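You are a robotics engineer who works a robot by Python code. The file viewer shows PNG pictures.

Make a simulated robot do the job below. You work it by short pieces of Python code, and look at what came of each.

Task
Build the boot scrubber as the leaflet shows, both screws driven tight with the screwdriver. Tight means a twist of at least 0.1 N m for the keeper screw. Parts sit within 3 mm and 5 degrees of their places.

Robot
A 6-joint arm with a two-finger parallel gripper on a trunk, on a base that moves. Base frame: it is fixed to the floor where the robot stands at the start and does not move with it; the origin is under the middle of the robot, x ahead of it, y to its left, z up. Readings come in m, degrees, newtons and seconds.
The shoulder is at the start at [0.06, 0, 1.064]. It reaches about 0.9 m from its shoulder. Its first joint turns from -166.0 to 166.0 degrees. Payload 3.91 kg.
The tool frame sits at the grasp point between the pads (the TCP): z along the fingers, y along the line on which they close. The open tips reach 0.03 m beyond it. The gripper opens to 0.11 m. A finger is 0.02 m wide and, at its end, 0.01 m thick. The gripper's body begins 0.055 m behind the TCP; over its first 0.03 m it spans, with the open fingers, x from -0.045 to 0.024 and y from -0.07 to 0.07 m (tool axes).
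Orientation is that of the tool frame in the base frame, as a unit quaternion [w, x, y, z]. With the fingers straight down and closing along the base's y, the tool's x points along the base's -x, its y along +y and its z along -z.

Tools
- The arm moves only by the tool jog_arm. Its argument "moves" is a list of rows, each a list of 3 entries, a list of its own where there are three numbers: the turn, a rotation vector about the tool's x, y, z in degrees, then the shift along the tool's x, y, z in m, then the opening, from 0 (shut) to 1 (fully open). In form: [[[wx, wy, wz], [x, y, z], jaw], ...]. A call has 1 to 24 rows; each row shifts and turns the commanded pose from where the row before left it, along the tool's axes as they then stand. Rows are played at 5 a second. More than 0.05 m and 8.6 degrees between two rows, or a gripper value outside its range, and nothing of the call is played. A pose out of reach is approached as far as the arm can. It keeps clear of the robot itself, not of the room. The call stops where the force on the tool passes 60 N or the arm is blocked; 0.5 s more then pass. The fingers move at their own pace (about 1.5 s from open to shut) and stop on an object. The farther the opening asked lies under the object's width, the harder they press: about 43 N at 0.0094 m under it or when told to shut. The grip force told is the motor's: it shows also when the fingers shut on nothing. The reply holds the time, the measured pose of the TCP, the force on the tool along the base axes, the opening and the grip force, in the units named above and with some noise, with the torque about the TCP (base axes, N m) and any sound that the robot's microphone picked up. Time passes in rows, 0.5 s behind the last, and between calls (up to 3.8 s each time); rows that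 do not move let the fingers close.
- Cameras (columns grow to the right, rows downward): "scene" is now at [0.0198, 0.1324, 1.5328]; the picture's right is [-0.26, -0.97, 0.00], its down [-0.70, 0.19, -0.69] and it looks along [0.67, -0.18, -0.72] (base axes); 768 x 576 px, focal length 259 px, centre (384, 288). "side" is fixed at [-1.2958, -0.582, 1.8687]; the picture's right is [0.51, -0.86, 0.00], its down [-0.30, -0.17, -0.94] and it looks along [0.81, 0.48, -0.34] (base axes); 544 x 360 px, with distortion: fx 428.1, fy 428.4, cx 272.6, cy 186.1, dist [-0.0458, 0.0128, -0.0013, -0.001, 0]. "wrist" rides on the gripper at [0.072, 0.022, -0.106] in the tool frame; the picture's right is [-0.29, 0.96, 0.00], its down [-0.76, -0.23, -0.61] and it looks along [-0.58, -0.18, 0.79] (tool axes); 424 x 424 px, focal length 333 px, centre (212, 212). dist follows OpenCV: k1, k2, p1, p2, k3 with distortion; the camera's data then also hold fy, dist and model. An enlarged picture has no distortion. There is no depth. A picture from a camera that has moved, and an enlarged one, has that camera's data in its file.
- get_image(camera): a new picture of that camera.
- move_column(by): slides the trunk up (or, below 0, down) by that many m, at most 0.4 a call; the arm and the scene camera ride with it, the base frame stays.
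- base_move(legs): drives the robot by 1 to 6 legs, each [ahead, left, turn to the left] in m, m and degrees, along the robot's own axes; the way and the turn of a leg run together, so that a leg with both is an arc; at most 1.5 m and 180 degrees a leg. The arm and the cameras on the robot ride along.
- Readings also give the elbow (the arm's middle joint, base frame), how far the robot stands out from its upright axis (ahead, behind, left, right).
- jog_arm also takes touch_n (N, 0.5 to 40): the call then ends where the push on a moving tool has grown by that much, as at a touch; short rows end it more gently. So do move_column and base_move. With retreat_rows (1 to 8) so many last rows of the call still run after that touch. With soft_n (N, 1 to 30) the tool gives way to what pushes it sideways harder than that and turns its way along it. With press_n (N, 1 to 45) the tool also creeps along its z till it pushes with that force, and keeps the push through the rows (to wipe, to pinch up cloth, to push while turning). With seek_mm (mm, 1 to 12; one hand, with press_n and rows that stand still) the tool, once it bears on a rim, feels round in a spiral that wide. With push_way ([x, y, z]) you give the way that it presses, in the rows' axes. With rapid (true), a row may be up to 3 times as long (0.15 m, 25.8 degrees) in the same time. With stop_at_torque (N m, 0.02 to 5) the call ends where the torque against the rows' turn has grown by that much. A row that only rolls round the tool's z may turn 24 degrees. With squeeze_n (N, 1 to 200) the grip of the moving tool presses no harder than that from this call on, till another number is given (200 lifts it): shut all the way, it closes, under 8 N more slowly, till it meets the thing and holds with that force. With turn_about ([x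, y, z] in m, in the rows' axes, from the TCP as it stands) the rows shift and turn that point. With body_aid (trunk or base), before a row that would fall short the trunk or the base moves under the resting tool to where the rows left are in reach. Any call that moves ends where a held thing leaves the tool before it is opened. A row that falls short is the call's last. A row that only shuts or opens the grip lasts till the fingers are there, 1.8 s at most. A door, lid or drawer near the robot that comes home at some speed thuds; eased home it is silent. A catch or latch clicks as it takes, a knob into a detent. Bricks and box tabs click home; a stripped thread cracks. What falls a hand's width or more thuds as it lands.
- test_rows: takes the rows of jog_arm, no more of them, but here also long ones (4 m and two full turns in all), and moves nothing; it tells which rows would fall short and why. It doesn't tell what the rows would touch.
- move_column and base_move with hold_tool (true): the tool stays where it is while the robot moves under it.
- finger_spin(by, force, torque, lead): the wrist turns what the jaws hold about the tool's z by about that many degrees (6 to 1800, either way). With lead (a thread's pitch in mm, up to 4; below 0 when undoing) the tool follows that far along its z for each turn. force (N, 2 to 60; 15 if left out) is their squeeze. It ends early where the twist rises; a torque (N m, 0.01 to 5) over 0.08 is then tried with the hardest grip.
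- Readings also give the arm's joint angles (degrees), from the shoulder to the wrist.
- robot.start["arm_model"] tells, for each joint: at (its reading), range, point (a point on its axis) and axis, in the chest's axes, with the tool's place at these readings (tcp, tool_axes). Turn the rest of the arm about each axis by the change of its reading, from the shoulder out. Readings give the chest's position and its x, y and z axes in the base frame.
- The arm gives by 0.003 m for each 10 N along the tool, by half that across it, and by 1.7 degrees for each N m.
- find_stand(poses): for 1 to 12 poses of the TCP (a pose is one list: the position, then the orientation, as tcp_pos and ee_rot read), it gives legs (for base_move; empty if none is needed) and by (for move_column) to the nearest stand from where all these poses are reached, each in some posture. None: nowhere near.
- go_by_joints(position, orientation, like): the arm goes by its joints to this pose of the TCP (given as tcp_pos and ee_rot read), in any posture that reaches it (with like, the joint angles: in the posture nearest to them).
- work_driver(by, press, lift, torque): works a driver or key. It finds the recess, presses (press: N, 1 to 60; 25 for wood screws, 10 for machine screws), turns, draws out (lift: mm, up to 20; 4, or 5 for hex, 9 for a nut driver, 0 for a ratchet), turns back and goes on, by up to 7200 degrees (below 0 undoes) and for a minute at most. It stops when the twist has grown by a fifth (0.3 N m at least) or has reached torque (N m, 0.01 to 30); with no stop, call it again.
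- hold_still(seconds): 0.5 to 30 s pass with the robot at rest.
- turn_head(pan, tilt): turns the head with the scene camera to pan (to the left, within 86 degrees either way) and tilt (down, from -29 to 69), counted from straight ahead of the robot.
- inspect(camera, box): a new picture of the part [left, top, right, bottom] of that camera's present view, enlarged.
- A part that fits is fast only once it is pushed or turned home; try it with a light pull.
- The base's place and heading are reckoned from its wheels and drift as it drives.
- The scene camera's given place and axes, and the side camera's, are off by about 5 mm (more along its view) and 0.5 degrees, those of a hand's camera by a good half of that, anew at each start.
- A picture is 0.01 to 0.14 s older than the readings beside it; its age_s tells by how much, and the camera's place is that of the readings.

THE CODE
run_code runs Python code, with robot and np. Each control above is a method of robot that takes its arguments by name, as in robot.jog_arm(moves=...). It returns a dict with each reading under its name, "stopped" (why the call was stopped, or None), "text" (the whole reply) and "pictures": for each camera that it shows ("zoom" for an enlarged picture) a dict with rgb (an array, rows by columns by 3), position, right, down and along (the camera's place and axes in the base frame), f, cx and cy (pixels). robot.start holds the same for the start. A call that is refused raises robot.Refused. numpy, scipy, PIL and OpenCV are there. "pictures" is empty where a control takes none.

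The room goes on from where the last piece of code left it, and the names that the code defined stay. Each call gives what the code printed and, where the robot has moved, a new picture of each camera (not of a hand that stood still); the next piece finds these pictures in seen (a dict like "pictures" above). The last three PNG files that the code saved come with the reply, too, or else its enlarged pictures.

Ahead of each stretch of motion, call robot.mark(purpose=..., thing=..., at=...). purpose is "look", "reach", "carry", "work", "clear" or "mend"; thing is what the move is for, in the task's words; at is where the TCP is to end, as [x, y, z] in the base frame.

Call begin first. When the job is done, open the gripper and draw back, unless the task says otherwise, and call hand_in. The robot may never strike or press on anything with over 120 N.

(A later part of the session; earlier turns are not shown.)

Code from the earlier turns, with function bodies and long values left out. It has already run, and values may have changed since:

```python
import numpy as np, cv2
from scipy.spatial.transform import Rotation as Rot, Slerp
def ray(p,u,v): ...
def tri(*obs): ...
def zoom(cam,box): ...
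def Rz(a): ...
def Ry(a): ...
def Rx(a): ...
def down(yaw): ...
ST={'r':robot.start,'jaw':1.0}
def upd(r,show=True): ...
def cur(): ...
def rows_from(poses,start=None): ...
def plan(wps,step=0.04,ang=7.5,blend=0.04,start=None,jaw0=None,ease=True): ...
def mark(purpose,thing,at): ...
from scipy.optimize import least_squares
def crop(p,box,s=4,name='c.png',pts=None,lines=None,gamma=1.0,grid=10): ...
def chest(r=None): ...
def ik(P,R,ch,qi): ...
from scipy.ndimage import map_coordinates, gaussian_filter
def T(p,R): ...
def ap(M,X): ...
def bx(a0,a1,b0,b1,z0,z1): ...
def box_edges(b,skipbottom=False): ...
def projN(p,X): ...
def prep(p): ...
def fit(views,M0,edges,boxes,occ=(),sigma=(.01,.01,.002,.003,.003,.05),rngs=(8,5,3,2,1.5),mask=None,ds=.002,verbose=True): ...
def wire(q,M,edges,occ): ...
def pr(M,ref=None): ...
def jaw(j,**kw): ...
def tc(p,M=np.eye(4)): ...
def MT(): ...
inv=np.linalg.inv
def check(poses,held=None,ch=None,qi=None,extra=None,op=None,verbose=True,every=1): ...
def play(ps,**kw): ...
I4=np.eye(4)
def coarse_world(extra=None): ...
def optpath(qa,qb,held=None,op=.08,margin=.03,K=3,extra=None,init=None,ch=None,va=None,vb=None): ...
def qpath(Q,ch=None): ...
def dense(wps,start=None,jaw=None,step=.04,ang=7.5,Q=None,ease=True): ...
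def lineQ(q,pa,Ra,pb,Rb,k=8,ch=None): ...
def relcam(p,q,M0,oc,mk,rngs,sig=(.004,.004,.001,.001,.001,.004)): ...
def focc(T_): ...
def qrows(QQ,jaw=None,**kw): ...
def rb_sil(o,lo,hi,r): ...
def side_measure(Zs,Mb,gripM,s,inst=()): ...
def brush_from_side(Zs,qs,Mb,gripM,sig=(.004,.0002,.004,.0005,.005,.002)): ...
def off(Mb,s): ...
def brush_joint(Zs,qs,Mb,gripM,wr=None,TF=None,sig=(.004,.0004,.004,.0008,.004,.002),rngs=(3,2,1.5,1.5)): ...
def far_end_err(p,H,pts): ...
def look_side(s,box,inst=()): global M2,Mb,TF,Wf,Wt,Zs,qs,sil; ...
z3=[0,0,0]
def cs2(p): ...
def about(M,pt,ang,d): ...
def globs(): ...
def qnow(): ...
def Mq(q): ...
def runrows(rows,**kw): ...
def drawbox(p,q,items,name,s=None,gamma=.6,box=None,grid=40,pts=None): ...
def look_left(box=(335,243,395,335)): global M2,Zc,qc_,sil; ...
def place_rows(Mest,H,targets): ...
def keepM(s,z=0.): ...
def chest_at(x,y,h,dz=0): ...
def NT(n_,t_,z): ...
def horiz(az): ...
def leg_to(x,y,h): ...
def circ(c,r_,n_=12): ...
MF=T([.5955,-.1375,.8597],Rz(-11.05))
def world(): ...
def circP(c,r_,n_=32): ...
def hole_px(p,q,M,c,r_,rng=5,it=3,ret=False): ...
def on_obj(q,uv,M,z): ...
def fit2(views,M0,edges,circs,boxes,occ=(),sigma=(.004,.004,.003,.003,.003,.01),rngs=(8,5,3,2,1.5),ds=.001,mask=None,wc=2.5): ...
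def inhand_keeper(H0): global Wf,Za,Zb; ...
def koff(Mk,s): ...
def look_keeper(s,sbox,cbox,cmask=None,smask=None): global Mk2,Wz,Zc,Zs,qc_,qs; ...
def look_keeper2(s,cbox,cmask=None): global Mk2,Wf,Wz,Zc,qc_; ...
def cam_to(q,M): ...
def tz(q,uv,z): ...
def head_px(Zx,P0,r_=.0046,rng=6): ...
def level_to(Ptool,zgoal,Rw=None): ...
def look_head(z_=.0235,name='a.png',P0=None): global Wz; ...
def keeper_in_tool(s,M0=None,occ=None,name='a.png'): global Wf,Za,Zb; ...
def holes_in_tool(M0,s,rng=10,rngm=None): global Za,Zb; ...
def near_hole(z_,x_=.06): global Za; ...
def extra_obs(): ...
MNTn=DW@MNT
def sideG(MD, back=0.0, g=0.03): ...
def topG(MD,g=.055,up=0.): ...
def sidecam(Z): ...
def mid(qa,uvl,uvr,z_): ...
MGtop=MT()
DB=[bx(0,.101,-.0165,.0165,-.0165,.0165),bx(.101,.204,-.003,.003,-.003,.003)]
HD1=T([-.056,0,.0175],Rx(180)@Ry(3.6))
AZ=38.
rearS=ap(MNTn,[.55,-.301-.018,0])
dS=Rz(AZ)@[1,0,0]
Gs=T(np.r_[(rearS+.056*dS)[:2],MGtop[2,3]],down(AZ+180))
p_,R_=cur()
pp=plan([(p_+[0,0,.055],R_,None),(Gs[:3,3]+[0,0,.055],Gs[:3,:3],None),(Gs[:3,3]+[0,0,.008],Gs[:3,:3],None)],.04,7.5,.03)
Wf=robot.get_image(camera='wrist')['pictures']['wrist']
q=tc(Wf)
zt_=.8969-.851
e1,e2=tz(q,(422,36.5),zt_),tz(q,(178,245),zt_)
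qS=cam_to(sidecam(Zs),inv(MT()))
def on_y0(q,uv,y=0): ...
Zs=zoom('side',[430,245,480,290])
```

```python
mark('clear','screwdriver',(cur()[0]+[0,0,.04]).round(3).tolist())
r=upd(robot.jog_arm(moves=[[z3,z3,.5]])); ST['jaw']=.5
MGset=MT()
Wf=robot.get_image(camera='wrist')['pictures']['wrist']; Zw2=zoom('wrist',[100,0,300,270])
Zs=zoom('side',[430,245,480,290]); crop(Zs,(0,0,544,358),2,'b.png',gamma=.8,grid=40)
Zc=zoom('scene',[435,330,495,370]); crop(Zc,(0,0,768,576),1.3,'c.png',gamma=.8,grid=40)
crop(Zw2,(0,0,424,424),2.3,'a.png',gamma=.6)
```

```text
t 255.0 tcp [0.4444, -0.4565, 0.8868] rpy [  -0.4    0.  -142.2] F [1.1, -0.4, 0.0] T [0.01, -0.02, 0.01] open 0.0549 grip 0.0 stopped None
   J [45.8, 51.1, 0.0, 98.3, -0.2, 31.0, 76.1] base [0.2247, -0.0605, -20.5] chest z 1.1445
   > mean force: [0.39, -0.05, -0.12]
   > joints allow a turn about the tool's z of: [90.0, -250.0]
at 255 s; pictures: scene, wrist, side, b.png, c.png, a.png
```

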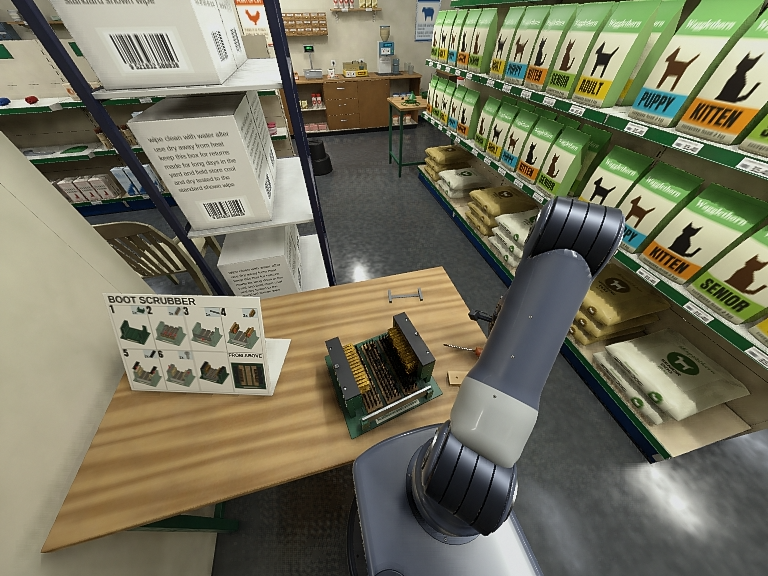

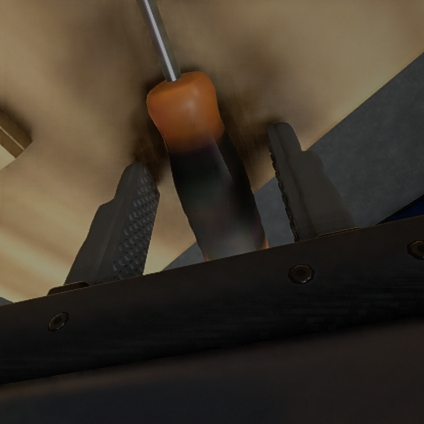

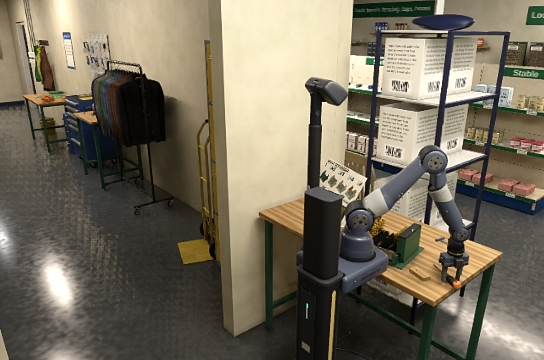

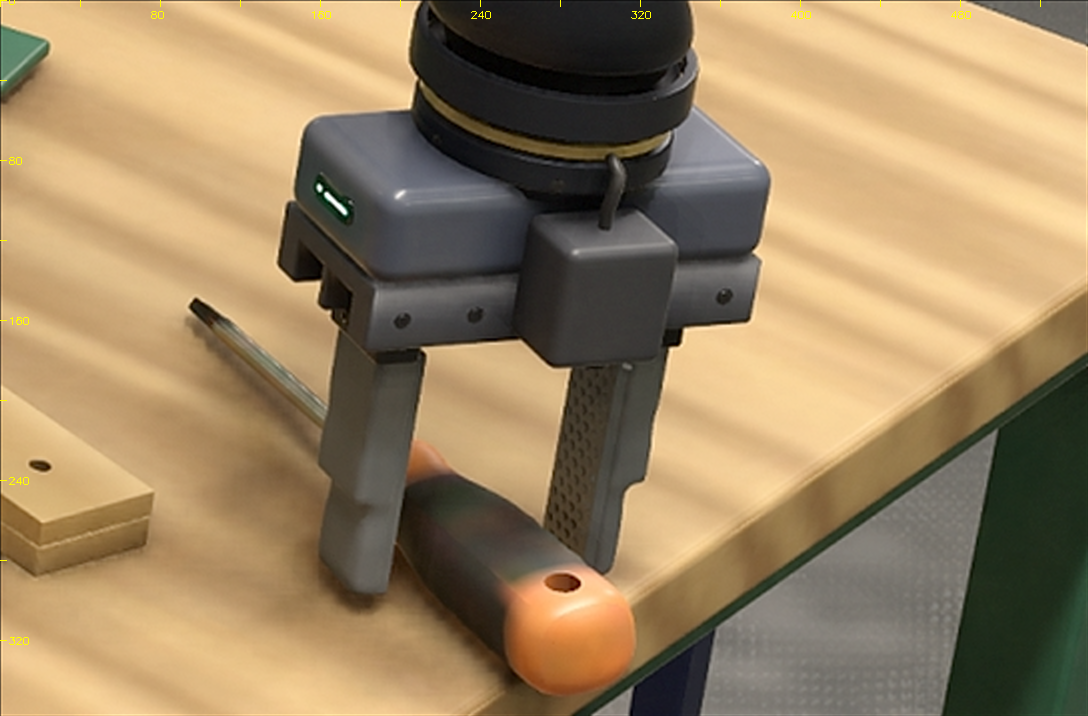

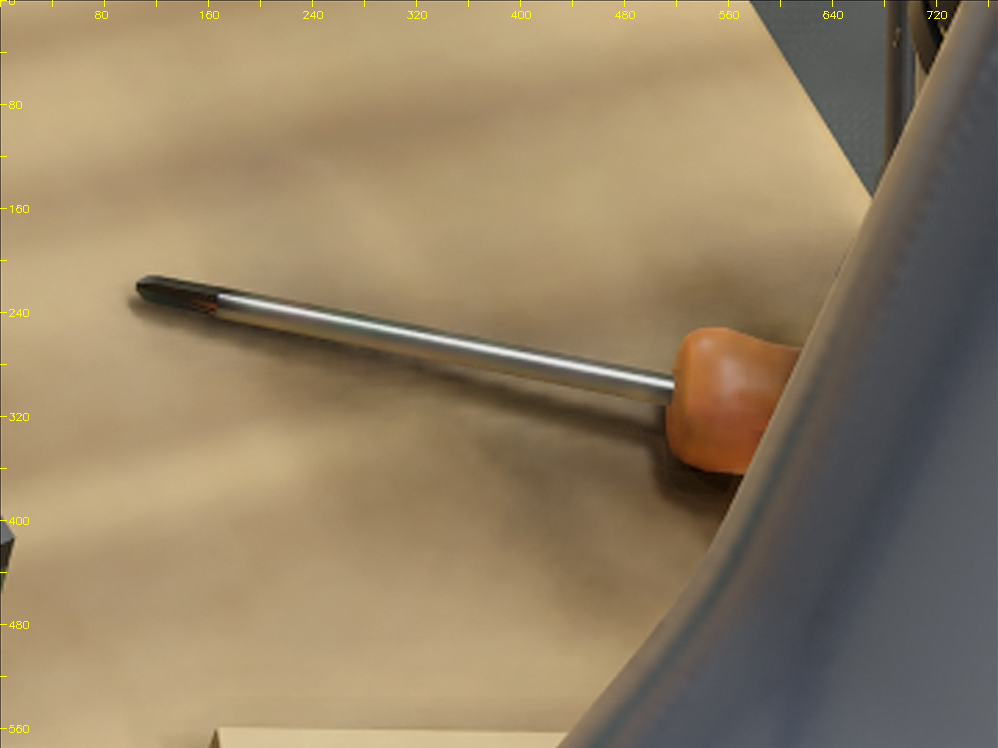

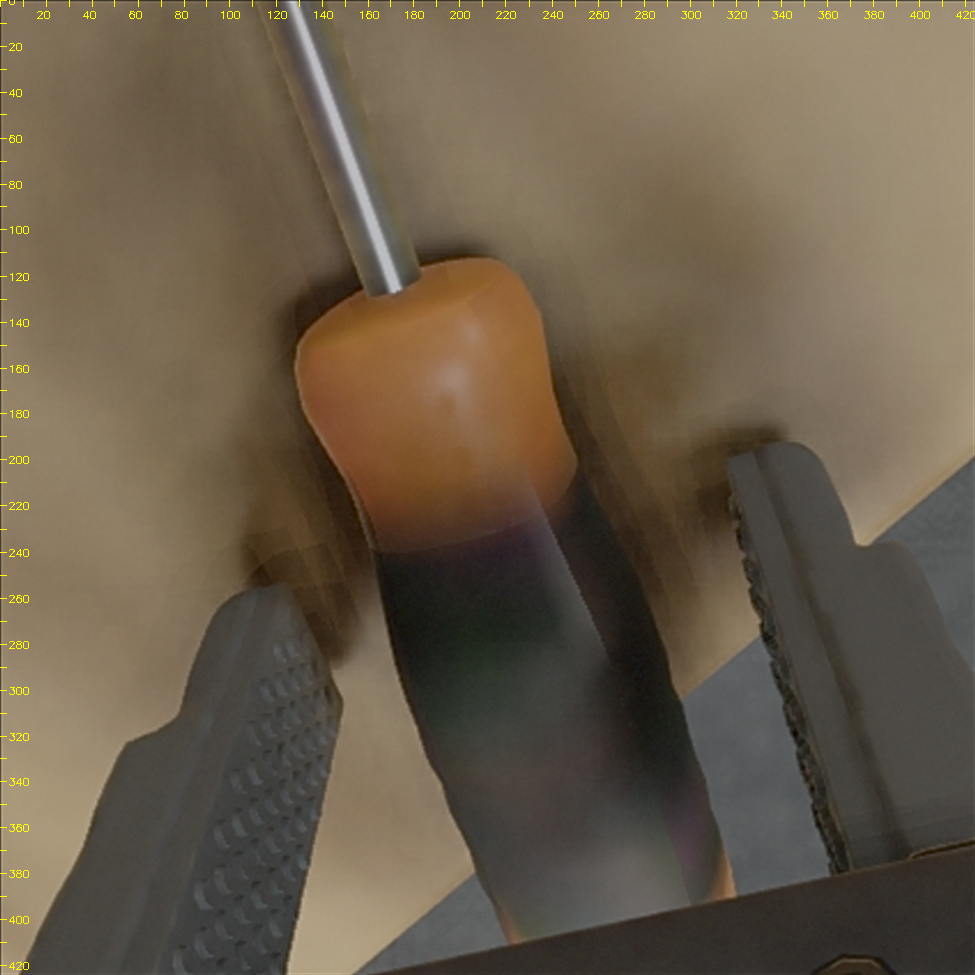

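```python
def shaft_line(p,a,b,halfw,frac=(.05,.95),N=14):
    """mid-line of a thin rod between two pixels, by its two edges"""
    a=np.array(a,float); b=np.array(b,float); tg=(b-a)/np.linalg.norm(b-a); nr=np.array([-tg[1],tg[0]]); g=prep(p); out=[]
    ss=np.arange(-halfw*1.5,halfw*1.5+.01,.25)
    for f_ in np.linspace(*frac,N):
        c=a+(b-a)*f_; prof=0
        for o_ in range(-4,5):
            C=c+ss[:,None]*nr+o_*tg-.5; prof=prof+np.stack([map_coordinates(g[...,k],[C[:,1],C[:,0]],order=1,mode='nearest') for k in range(3)],-1)/9
        gr=np.linalg.norm(prof[4:]-prof[:-4],axis=-1); sc=ss[2:-2]
        l_=sc[np.argmax(gr*np.exp(-.5*((sc+halfw)/(halfw*.22))**2))]; r_=sc[np.argmax(gr*np.exp(-.5*((sc-halfw)/(halfw*.22))**2))]
        out.append((f_,(l_+r_)/2,r_-l_))
    out=np.array(out); co=least_squares(lambda x:x[0]+x[1]*out[:,0]-out[:,1],[0,0],loss='soft_l1',f_scale=.3).x
    print('line',co.round(2),'w',np.median(out[:,2]),'res',np.median(np.abs(co[0]+co[1]*out[:,0]-out[:,1])).round(2))
    return a+nr*co[0],b+nr*(co[0]+co[1])
def plane(q,a,b):
    o,d1=ray(q,*a); _,d2=ray(q,*b); n_=np.cross(d1,d2); return n_/np.linalg.norm(n_),o
qC=cs2(Zc); qW=cam_to(tc(Zw2),MGset); qS=sidecam(Zs)
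lc=shaft_line(Zc,(170,233.5),(515,298.5),10.5); lw=shaft_line(Zw2,(124,3),(170,119),12); ls=shaft_line(Zs,(110,161),(160,203),4.5)
PL=[plane(qC,*lc),plane(qW,*lw),plane(qS,*ls)]
for i,j in ((0,1),(1,2),(0,2)):
    d_=np.cross(PL[i][0],PL[j][0]); s_=np.linalg.norm(d_); d_/=s_; d_*=np.sign(d_[0]); 
    x0=np.linalg.solve(np.array([PL[i][0],PL[j][0],d_]),[PL[i][0]@PL[i][1],PL[j][0]@PL[j][1],d_@ap(MGset,[.045,0,.02])])
    print(i,j,'sin',round(s_,2),'az',np.degrees(np.arctan2(d_[1],d_[0])).round(2),'tilt',np.degrees(np.arcsin(-d_[2])).round(2),x0.round(4))
print('tip',tri((qC,105,220),(qS,96,150)),'collar',tri((qC,520,299.5),(qW,172,123)))
```

```text
line [1.26 0.93] w 19.625 res 0.4
line [ 0.76 -0.52] w 23.25 res 0.54
line [0.01 0.16] w 8.125 res 0.08
0 1 sin 0.7 az 40.3 tilt 1.54 [ 0.4784 -0.4274  0.859 ]
1 2 sin 0.86 az 40.56 tilt 2.81 [ 0.4788 -0.4279  0.8624]
0 2 sin 0.27 az 38.02 tilt 5.05 [ 0.475  -0.4224  0.8682]
tip (array([ 0.5547, -0.3653,  0.855 ]), [0.0004, 0.0004]) collar (array([ 0.4753, -0.4303,  0.8597]), [0.0006, 0.0006])
at 255 s; pictures: none, as the robot has not moved
```

```python
q=tc(Zw2)
for uv in (lw[0],lw[1],(124,0),(171.5,125)): print(tz(q,uv,.024).round(4))
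for nm,l_,r_,z_ in [('collar',(129,162),(235,132),.023),('fat',(178,310),(290,275),.0205),('fat2',(208,380),(310,350),.019)]:
    P,dia=mid(q,l_,r_,z_); print(nm,P.round(4),round(dia,4))
crop(Zw2,(80,0,240,160),6,'a.png',gamma=.6,pts=list(lw))
print(pr(MGset))
```

```text
[ 0.0676 -0.0021  0.024 ]
[ 0.0428 -0.0012  0.024 ]
[ 0.0681 -0.0017  0.024 ]
[ 0.0414 -0.0013  0.024 ]
collar [ 0.0361 -0.0005  0.023 ] 0.0268
fat [-0.0065 -0.0001  0.0205] 0.0335
fat2 [-0.0339 -0.0002  0.019 ] 0.0334
(array([ 444.4, -456.5,  886.8]), array([-179.64,   -0.  ,   37.81]))
at 255 s; pictures: a.png
```

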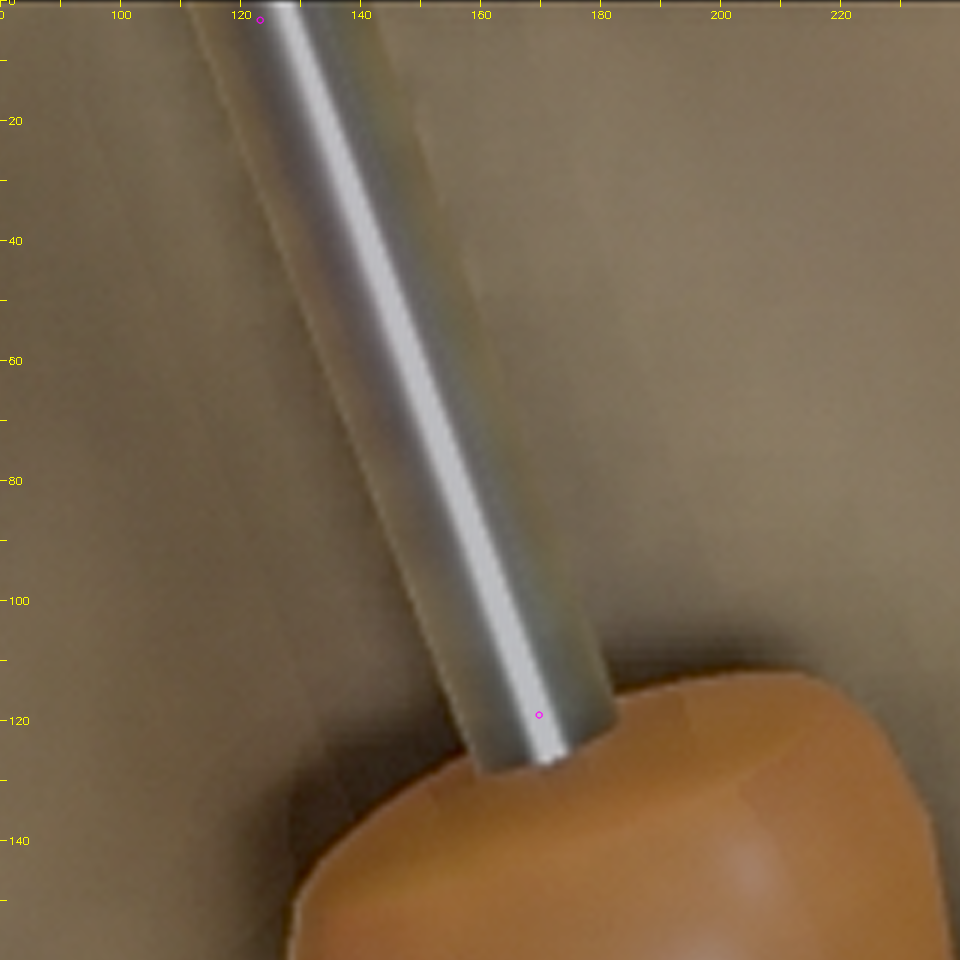

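```python
MD1=T(ap(MGset,[-.056,.0003,.0165]),Rz(38.7)@Ry(4.1)); print(pr(MD1),ap(MD1,[.101,0,0]),ap(MD1,[.2,0,0]))
G=sideG(MD1,g=.036); Mn=Mq(qnow()); dM=Mn@inv(MT())
sl=Slerp([0,1],Rot.from_matrix([MGset[:3,:3],G[:3,:3]])); wps=[]
for s_ in np.linspace(0,1,13):
    R_=sl(s_).as_matrix(); p_=MGset[:3,3]*(1-s_)+(G[:3,3]+[0,0,.004])*s_; p_[2]+=.012*np.sin(np.pi*s_); wps.append((p_,R_))
pp=dense(wps,jaw=(.5,.55,0,.3),ang=7)
ex=extra_obs(); ex['driver']=(MD1,DB); ex['table']=(MNTn,[bx(.40,1.01,-.302,.856,.815,.851)])
Q=check(pp,extra=ex)
print(robot.test_rows(moves=rows_from(pp))['text'])
```

```text
(array([ 400.3, -491. ,  870.3]), array([ 0. ,  4.1, 38.7])) [ 0.4789 -0.428   0.8631] [ 0.556  -0.3663  0.856 ]
rows 14 ik err max 0.0 J min [48. 51.  0. 61.  6. 32. 24.] max [ 71.  88.   0.  98.  53. 106.  69.] end [ 71.  88.   0.  61.  53. 106.  25.] maxstep 12.0
   {('hand', 'table'): (0.0059, 0), ('hand', 'screws'): (0.0366, 4), ('hand', 'driver'): (0.0106, 0), ('wrist', 'table'): (0.0445, 13), ('wrist', 'driver'): (0.0338, 10)}
every row is in reach
at 255 s; pictures: scene, wrist, side
```

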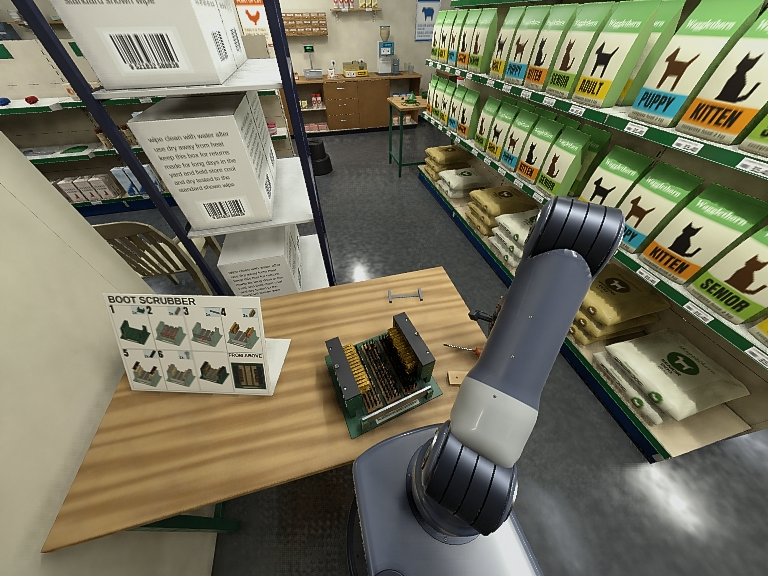

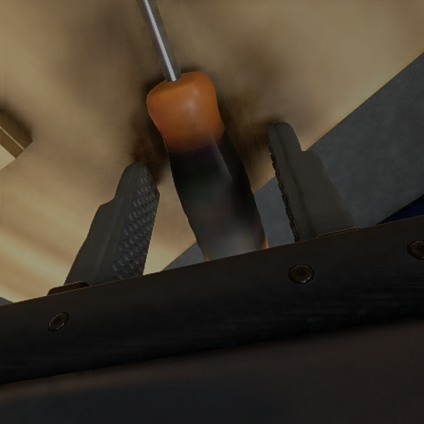

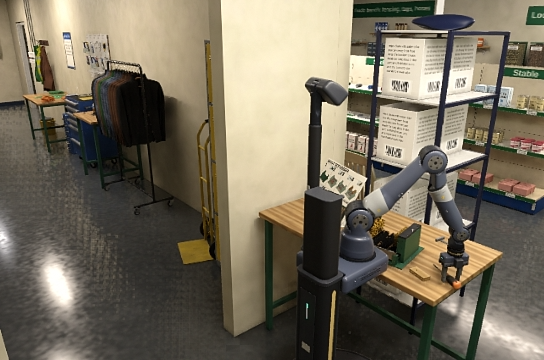

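```python
mark('reach','screwdriver',G[:3,3].round(3).tolist())
pp=dense(wps,jaw=(.5,.6,0,.2),ang=5.5); print(len(pp))
r=play(pp,touch_n=5)
Wf=robot.get_image(camera='wrist')['pictures']['wrist']
Td=inv(MT())@MD1; print(pr(Td))
drawbox(Wf,tc(Wf),[(Td,box_edges(DB[0])),(Td,box_edges(DB[1]))],'a.png',gamma=.7)
Zs=zoom('side',[430,255,490,305]); crop(Zs,(0,0,544,358),2,'b.png',gamma=.8,grid=40)
Zc=zoom('scene',[438,325,548,385]); crop(Zc,(0,0,768,576),1.4,'c.png',gamma=.8,grid=40)
```

```text
18
t 259.1 tcp [0.4261, -0.4699, 0.8714] rpy [   2.8   85.7 -138.4] F [0.5, -0.4, -0.5] T [-0.03, -0.02, 0.05] open 0.0657 grip 0.1 stopped None
   J [71.0, 87.7, 0.0, 60.3, 52.5, 106.0, 24.7] base [0.2247, -0.0605, -20.5] chest z 1.1433
   > joints allow a turn about the tool's z of: [140.0, -190.0]
(array([ -3.6,   0.2, -33.2]), array([143.5 , -89.77,  36.71]))
at 259 s; pictures: scene, wrist, side, a.png, b.png, c.png
```

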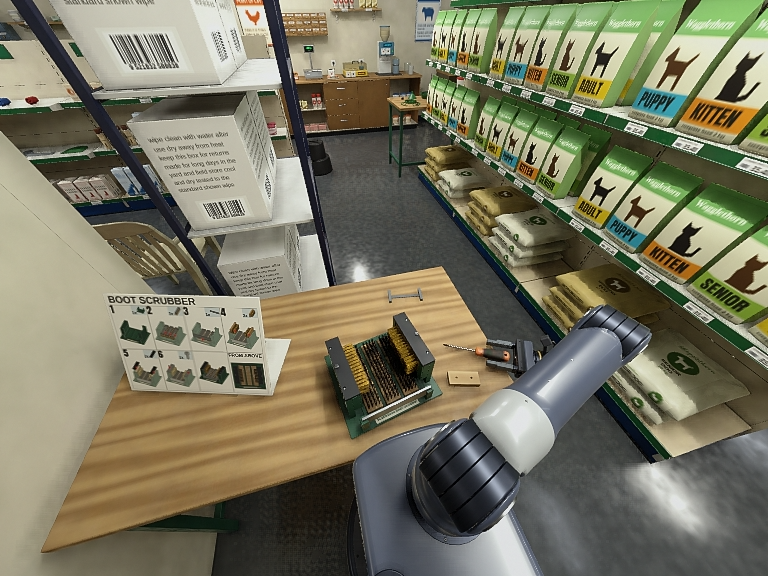

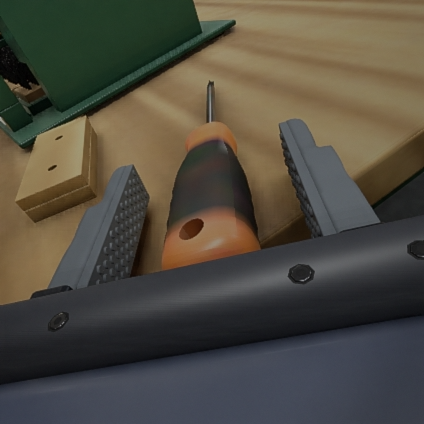

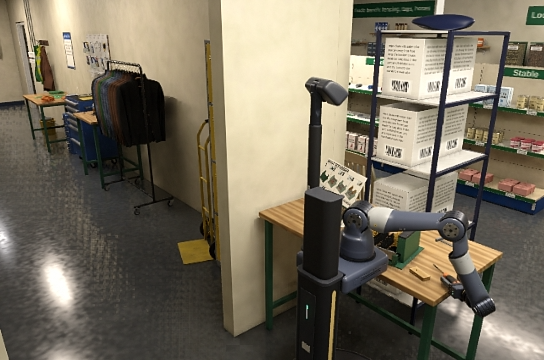

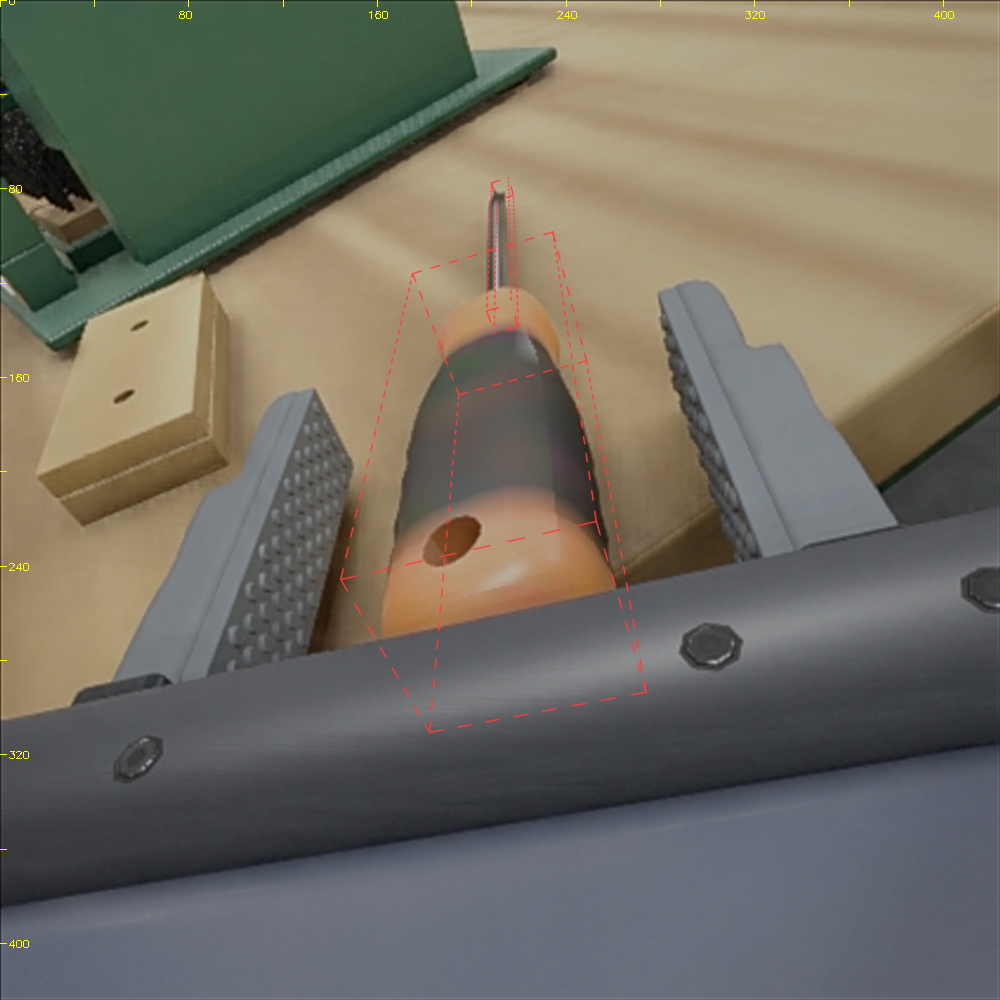

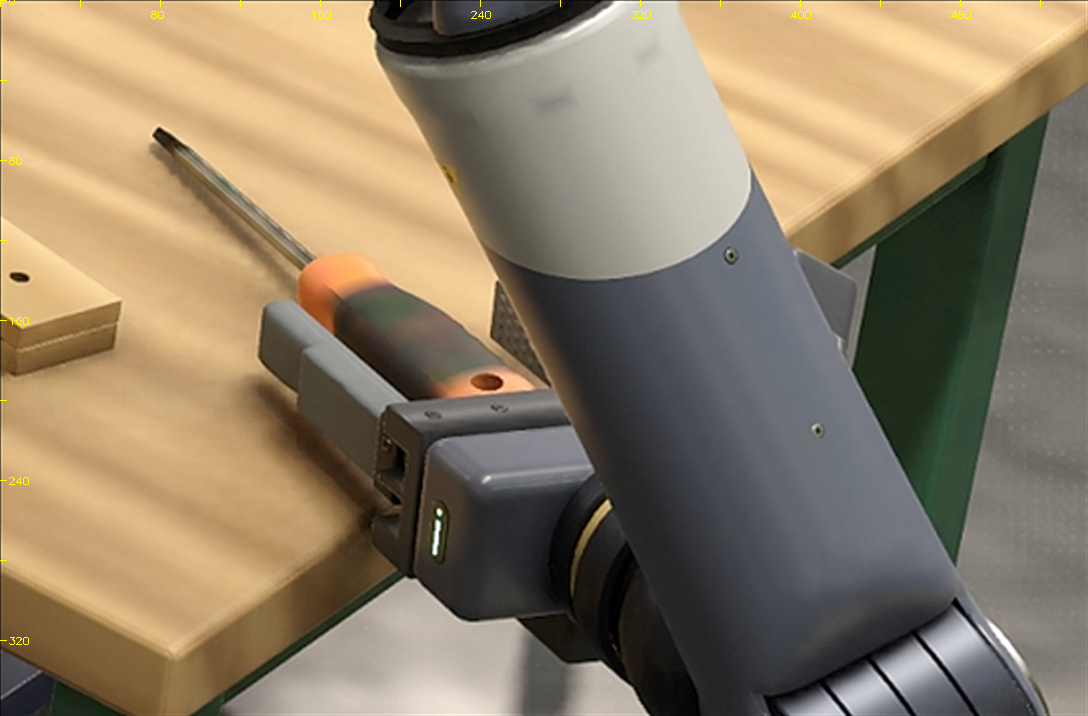

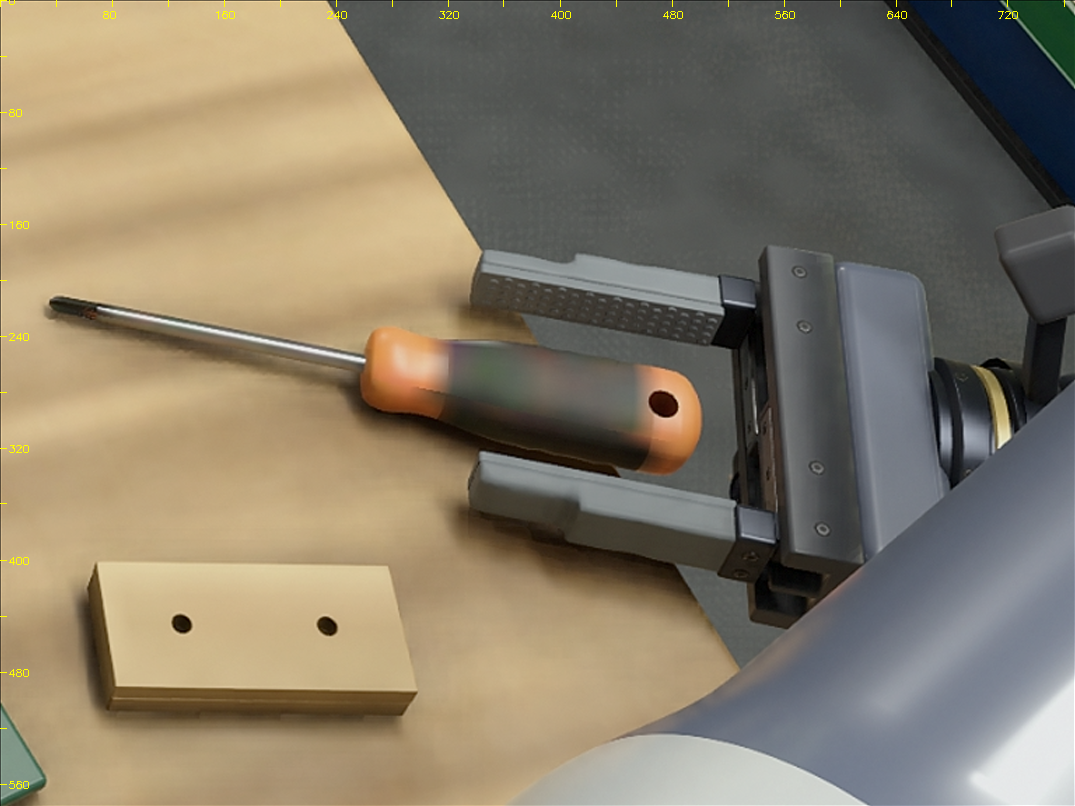

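```python
def finger_edges(op):
    E_=[]
    for s_ in (1,-1):
        y_=s_*op/2
        for x_ in (.01,-.01): E_.append((np.array([x_,y_,-.04]),np.array([x_,y_,.028])))
        E_.append((np.array([-.009,y_,.03]),np.array([.009,y_,.03])))
    return E_
def finger_boxes(op): return [bx(-.01,.01,s_*op/2,s_*(op/2+.011),-.05,.03) for s_ in (1,-1)]
def toolcam(Z,q,op,occ=(),rngs=(8,5,3,2,1.5),sig=(.003,.003,.003,.002,.002,.002)):
    qt=cam_to(q,inv(MT())); m=fit([(Z,qt)],I4,finger_edges(op),finger_boxes(op),occ=list(occ),sigma=sig,rngs=rngs,ds=.001)
    return cam_to(qt,inv(m))
qC=toolcam(Zc,cs2(Zc),.0657,occ=[(Td,DB)])
lc=shaft_line(Zc,(72,222),(258,258),5.3)
Zw2=zoom('wrist',[176,70,246,140]); qW=tc(Zw2)
L=wire(qC,I4,finger_edges(.0657),[(I4,finger_boxes(.0657))])+[lc]
crop(Zc,(20,170,540,400),2.1,'c.png',gamma=.8,grid=40,lines=L)
crop(Zw2,(0,0,424,424),2.3,'a.png',gamma=.7)
```

```text
fit n 219 med 0.47 d mm [ 9.93 -7.74  2.32] deg [ 0.02  0.02 -0.32]
line [ 0.27 -0.29] w 11.125 res 0.06
at 259 s; pictures: c.png, a.png
```

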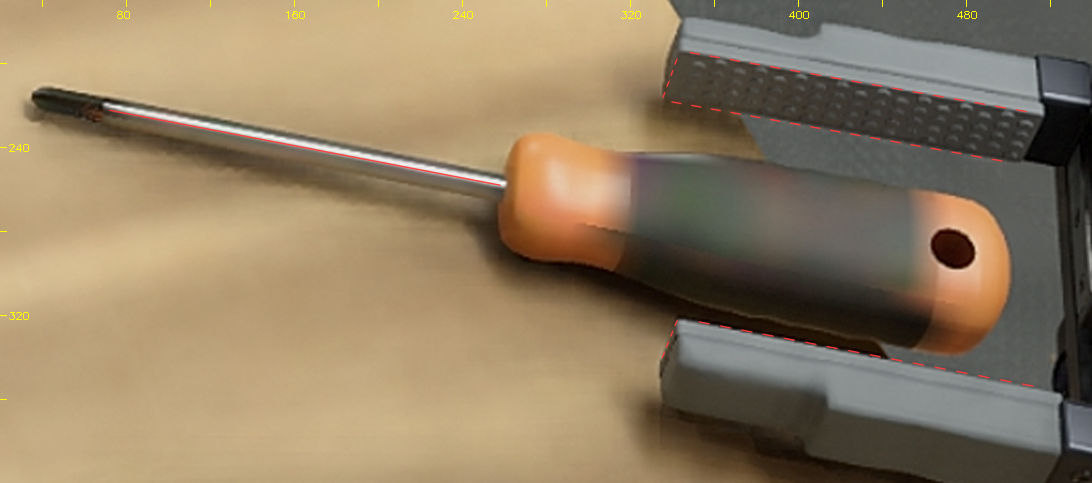

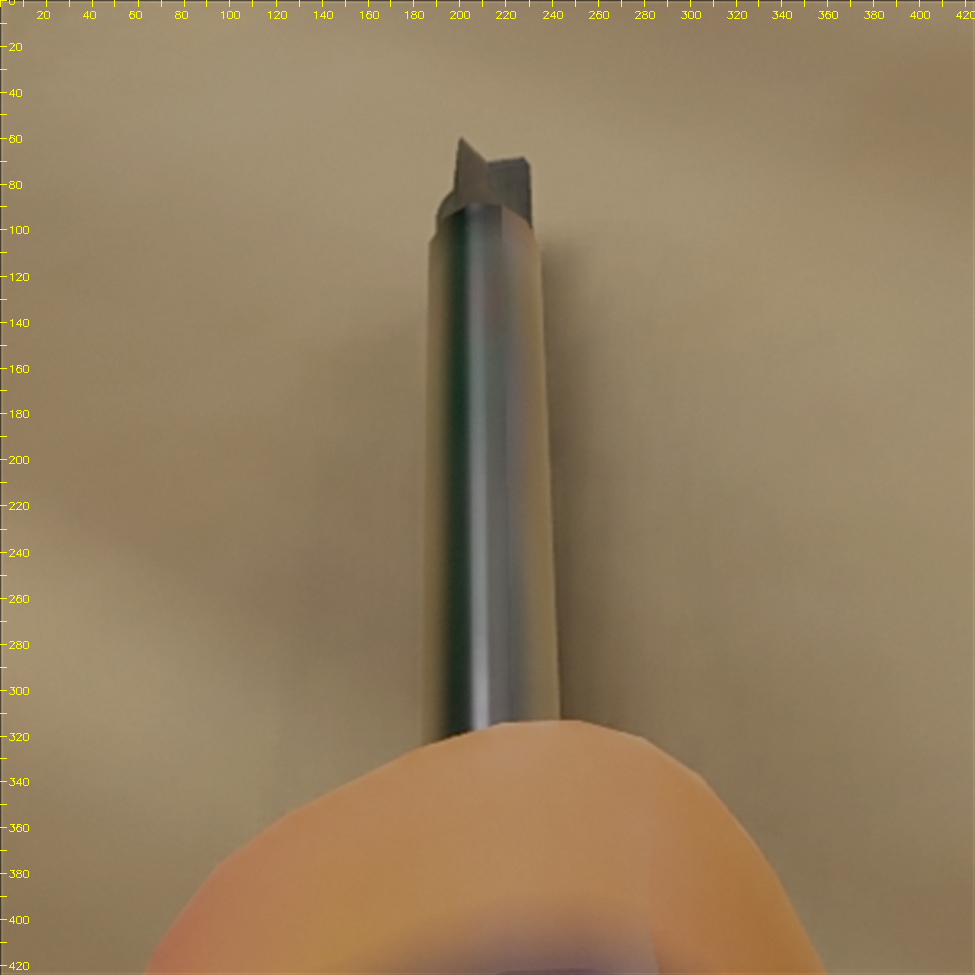

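```python
def axis_from(PLa,PLb):
    d_=np.cross(PLa[0],PLb[0]); d_/=np.linalg.norm(d_); d_*=np.sign(d_[2])
    x0=np.linalg.solve(np.array([PLa[0],PLb[0],[0,0,1.]]),[PLa[0]@PLa[1],PLb[0]@PLb[1],0]); return x0,d_/d_[2]
lw=((210.8,110),(212.8,312))
for op in (.0657,.067):
    qC=toolcam(Zc,cs2(Zc),op,occ=[(Td,DB)],rngs=(4,3,2,1.5))
    x0,d_=axis_from(plane(qC,*lc),plane(qW,*lw)); print(op,x0.round(4),np.degrees(d_[:2]).round(2),(x0+d_*.165).round(4))
    print('tip',tri((qC,35,215),(qW,210,84)),'rear',on_y0(qC,(501,301)),'collar',on_y0(qC,(261,258.5)))
qC=cam_to(cs2(Zc),inv(MT())); x0,d_=axis_from(plane(qC,*lc),plane(qW,*lw)); print('raw',x0.round(4),np.degrees(d_[:2]).round(2),tri((qC,35,215),(qW,210,84)))
```

```text
fit n 218 med 0.5 d mm [ 9.41 -7.36  2.21] deg [ 0.02  0.02 -0.32]
0.0657 [-0.0046 -0.0005  0.    ] [ 0.84 -0.12] [-0.0022 -0.0008  0.165 ]
tip (array([-0.0032, -0.0008,  0.1644]), [0.0006, 0.0006]) rear [-0.0028 -0.     -0.0384] collar [-0.0045  0.      0.0628]
fit n 218 med 0.26 d mm [ 1.18 -2.1   0.75] deg [-0.05  0.06 -0.14]
0.067 [-0.0045 -0.0004  0.    ] [ 0.73 -0.15] [-0.0024 -0.0009  0.165 ]
tip (array([-0.0035, -0.0008,  0.1658]), [0.0007, 0.0007]) rear [-0.0026  0.     -0.0392] collar [-0.0046  0.      0.0631]
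raw [-0.0059 -0.0009  0.    ] [ 0.82 -0.13] (array([-0.004 , -0.0012,  0.1666]), [0.0003, 0.0003])
at 259 s; pictures: none, as the robot has not moved
```

```python
r=upd(robot.jog_arm(moves=[[[0,.35,0],[-.0025,-.0003,0],.48],[z3,[-.0013,0,0],.4]])); ST['jaw']=.4
Zw2=zoom('wrist',[176,70,246,140]); crop(Zw2,(0,0,424,424),2.3,'b.png',gamma=.7)
r=upd(robot.jog_arm(moves=[[z3,z3,0.]],squeeze_n=200)); ST['jaw']=0.
Zw2=zoom('wrist',[176,70,246,140]); crop(Zw2,(0,0,424,424),2.3,'a.png',gamma=.7,pts=list(projN(tc(Zw2),np.array([[0,0,z_] for z_ in (.166,.15,.1,.07)]))[0]))
Zc=zoom('scene',[438,325,548,385]); crop(Zc,(0,100,768,500),1.4,'c.png',gamma=.8,grid=40)
```

```text
t 260.7 tcp [0.4274, -0.4683, 0.8671] rpy [   0.7   86.2 -140.7] F [1.5, -0.4, -0.4] T [-0.02, -0.02, 0.0] open 0.0444 grip 0.0 stopped None
   J [70.9, 88.5, 0.0, 59.8, 52.8, 106.3, 24.8] base [0.2247, -0.0605, -20.5] chest z 1.1433
   > joints allow a turn about the tool's z of: [140.0, -190.0]
t 261.5 tcp [0.427, -0.4692, 0.8678] rpy [  -1.8   86.5 -143. ] F [-1.1, 0.5, 2.6] T [0.06, 0.0, 0.01] open 0.0327 grip 42.9 stopped None
   J [70.9, 88.5, 0.0, 59.8, 52.8, 106.4, 24.8] base [0.2247, -0.0605, -20.5] chest z 1.1433
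   > mean force: [-0.77, 0.3, 0.97]
   > joints allow a turn about the tool's z of: [140.0, -190.0]
at 262 s; pictures: scene, wrist, side, b.png, a.png, c.png
```

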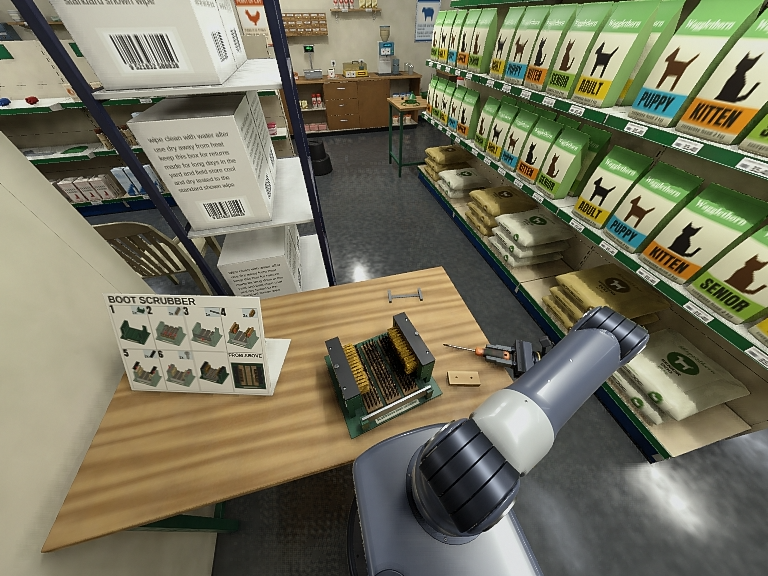

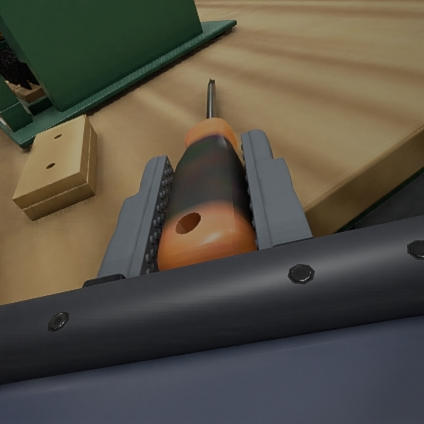

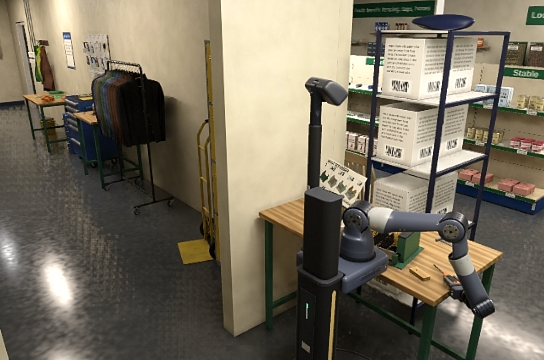

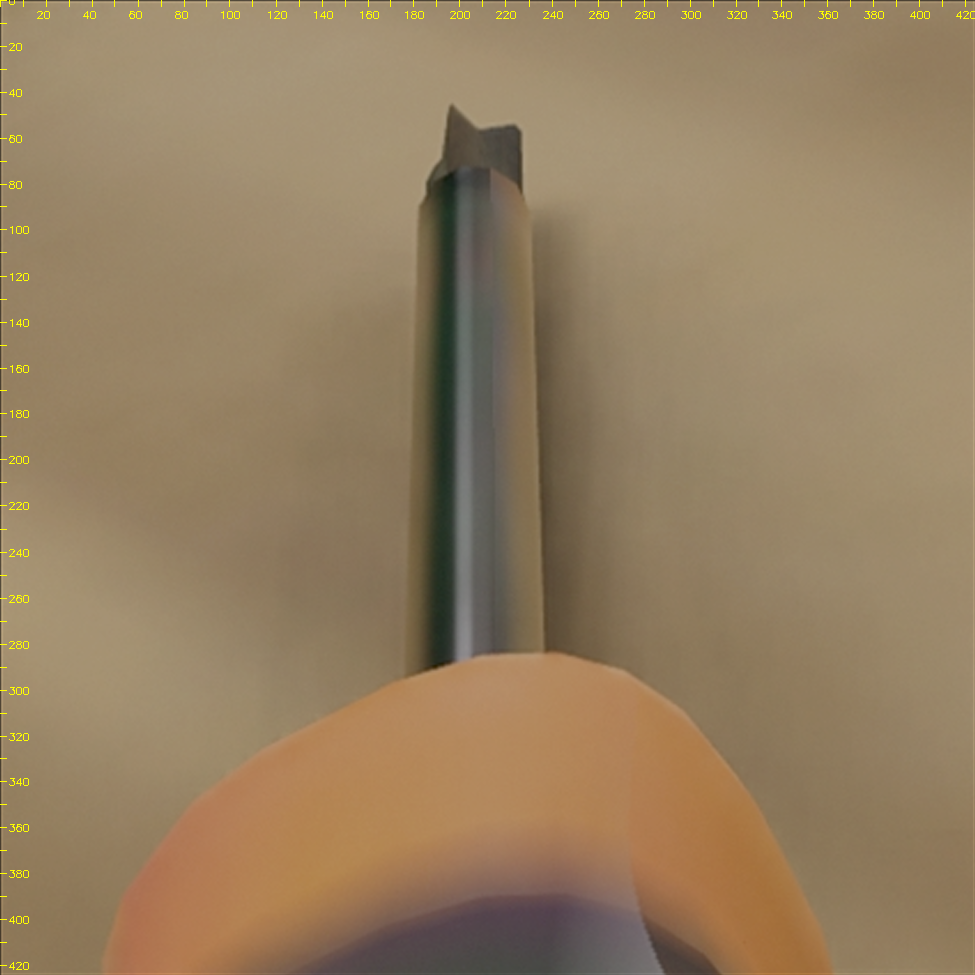

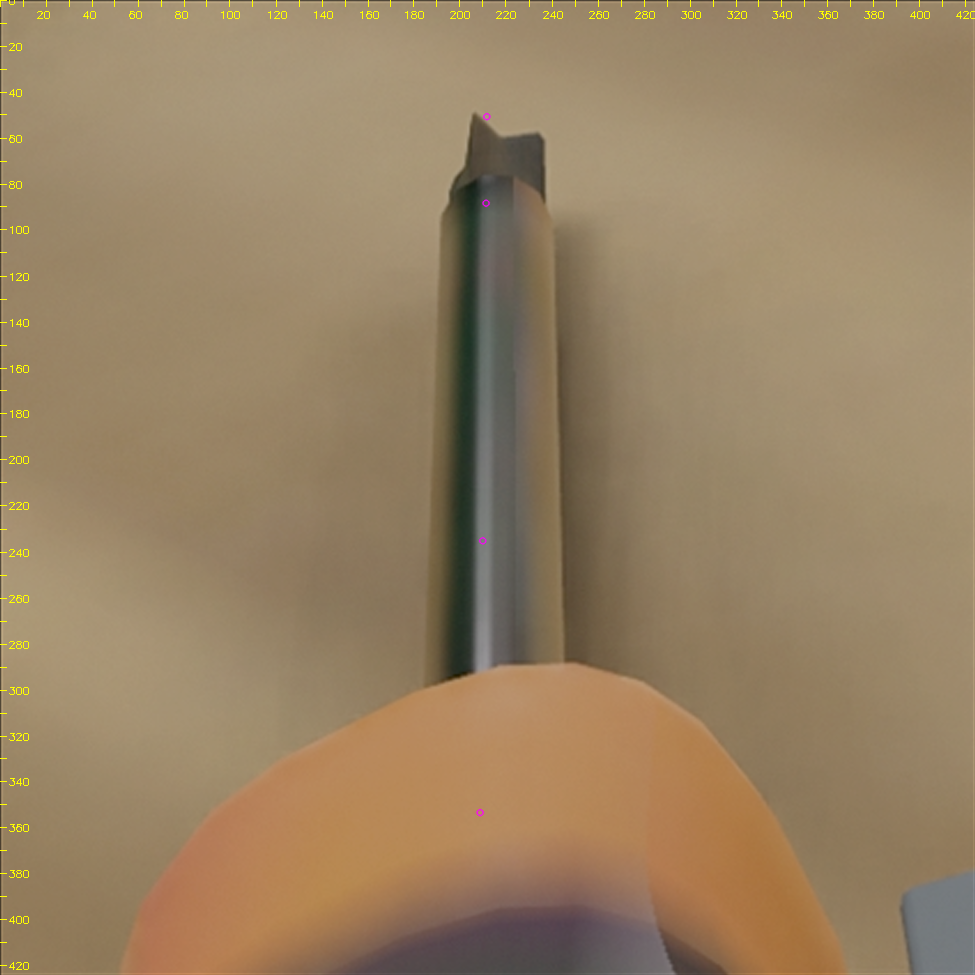

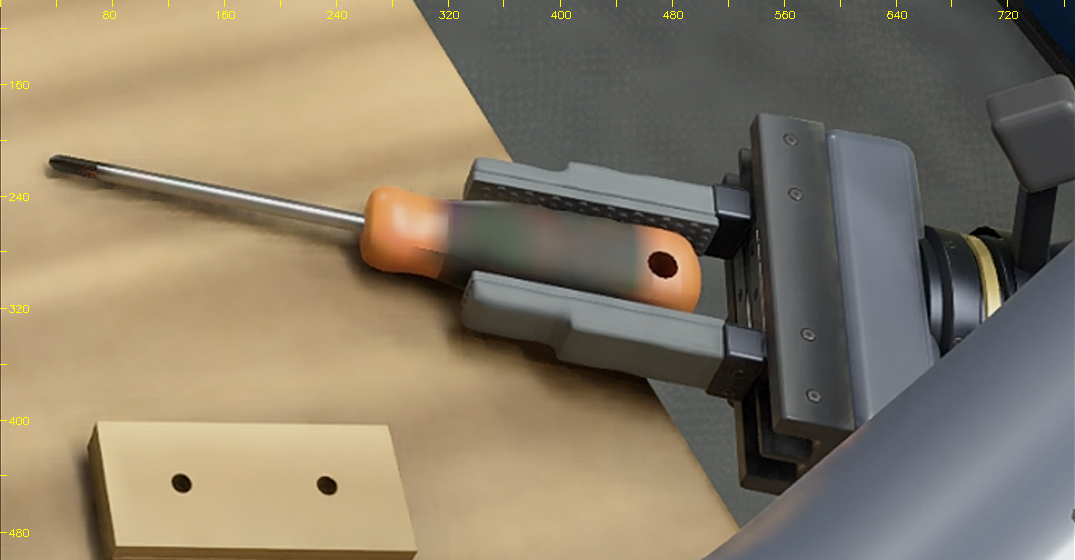

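```python
TIPD=np.array([-.002,0,.164]); HD2=T([-.001,0,-.04],Ry(-90)); print(ap(HD2,[.204,0,0]))
HEAD={-1:np.array([.5733,-.2522,.999]),1:np.array([.6178,-.0236,1.000])}
ST['fextra']=[bx(-.07,.07,-.09,-.053,.05,.122),bx(-.07,.07,.053,.09,.05,.122),bx(-.007,.007,-.124,-.11,.12,.142),bx(-.007,.007,.11,.124,.12,.142)]
qn=qnow(); Mn=Mq(qn); Rg=down(-11); pg=HEAD[-1]+[0,0,.012]-Rg@TIPD
mark('carry','screwdriver',pg.round(3).tolist())
Qa=lineQ(qn,Mn[:3,3],Mn[:3,:3],Mn[:3,3]+[0,0,.04],Mn[:3,:3],3)
qc=ik(pg+[0,0,.025],Rg,chest(),np.array([10,8,0,98,0,74,-19.]))[0]
Qm=optpath(Qa[-1],qc,held=(HD2,DB),op=.033,margin=.04,extra={'screws':extra_obs()['screws']},va=np.array([0,0,1.]),vb=np.array([0,0,-1.]))
Qc=lineQ(qc,pg+[0,0,.025],Rg,pg,Rg,3)
QQ=np.vstack([Qa,Qm[1:],Qc[1:]])
pp,rows=qrows(QQ)
Q=check(pp,held=(HD2,DB),op=.033,extra=extra_obs())
for i in range(0,len(pp),2): print(Q[i].round(0),pp[i][0].round(3),ap(inv(MF)@T(*pp[i][:2]),TIPD).round(3))
```

```text
[-0.001  0.     0.164]
cost 2.56 {'leaf': 0.389, 'rack': 0.474, 'table': 0.036, 'wall': 0.846, 'frame': 0.034, 'self': 0.159, 'screws': 0.06}
rows 23 ik err max 0.0 J min [  9.   7.   0.  62.  -0.  73. -19.] max [ 71.  86.   0.  99.  53. 107.  25.] end [  9.   9.   0.  99.  -0.  73. -19.] maxstep 6.0
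   {('hand', 'table'): (0.025, 0), ('held', 'table'): (0.0162, 0), ('held', 'frame'): (0.0291, 22), ('held', 'inR'): (0.0309, 22), ('held', 'kR'): (0.0211, 22), ('held', 'scR'): (0.0103, 22)}
[ 71.  86.   0.  62.  53. 107.  25.   0.] [ 0.427 -0.469  0.888] [ 0.004 -0.233  0.015]
[ 68.  74.   0.  68.  48. 106.  21.   0.] [ 0.435 -0.466  0.952] [-0.004 -0.22   0.063]
[ 64.  63.   0.  72.  42. 106.  16.   0.] [ 0.447 -0.454  1.009] [-0.016 -0.201  0.096]
[ 59.  53.   0.  75.  36. 104.  11.   0.] [ 0.461 -0.436  1.059] [-0.027 -0.182  0.123]
[ 54.  44.   0.  78.  31. 103.   6.   0.] [ 0.48  -0.413  1.104] [-0.033 -0.165  0.145]
[ 47.  35.   0.  80.  26. 101.   3.   0.] [ 0.503 -0.385  1.144] [-0.032 -0.149  0.164]
[39. 26.  0. 82. 22. 98.  0.  0.] [ 0.528 -0.35   1.18 ] [-0.025 -0.13   0.184]
[30. 19.  0. 84. 18. 95. -2.  0.] [ 0.55  -0.311  1.21 ] [-0.015 -0.11   0.201]
[21. 12.  0. 87. 13. 91. -5.  0.] [ 0.565 -0.276  1.226] [-0.006 -0.096  0.209]
[ 15.   9.   0.  91.   7.  85. -11.   0.] [ 0.57  -0.257  1.221] [-0.002 -0.099  0.199]
[ 10.   7.   0.  95.   0.  78. -18.   0.] [ 0.571 -0.252  1.202] [-0.    -0.115  0.178]
[  9.   9.   0.  99.  -0.  73. -19.   0.] [ 0.571 -0.252  1.175] [ 0.    -0.117  0.151]
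at 262 s; pictures: none, as the robot has not moved
```

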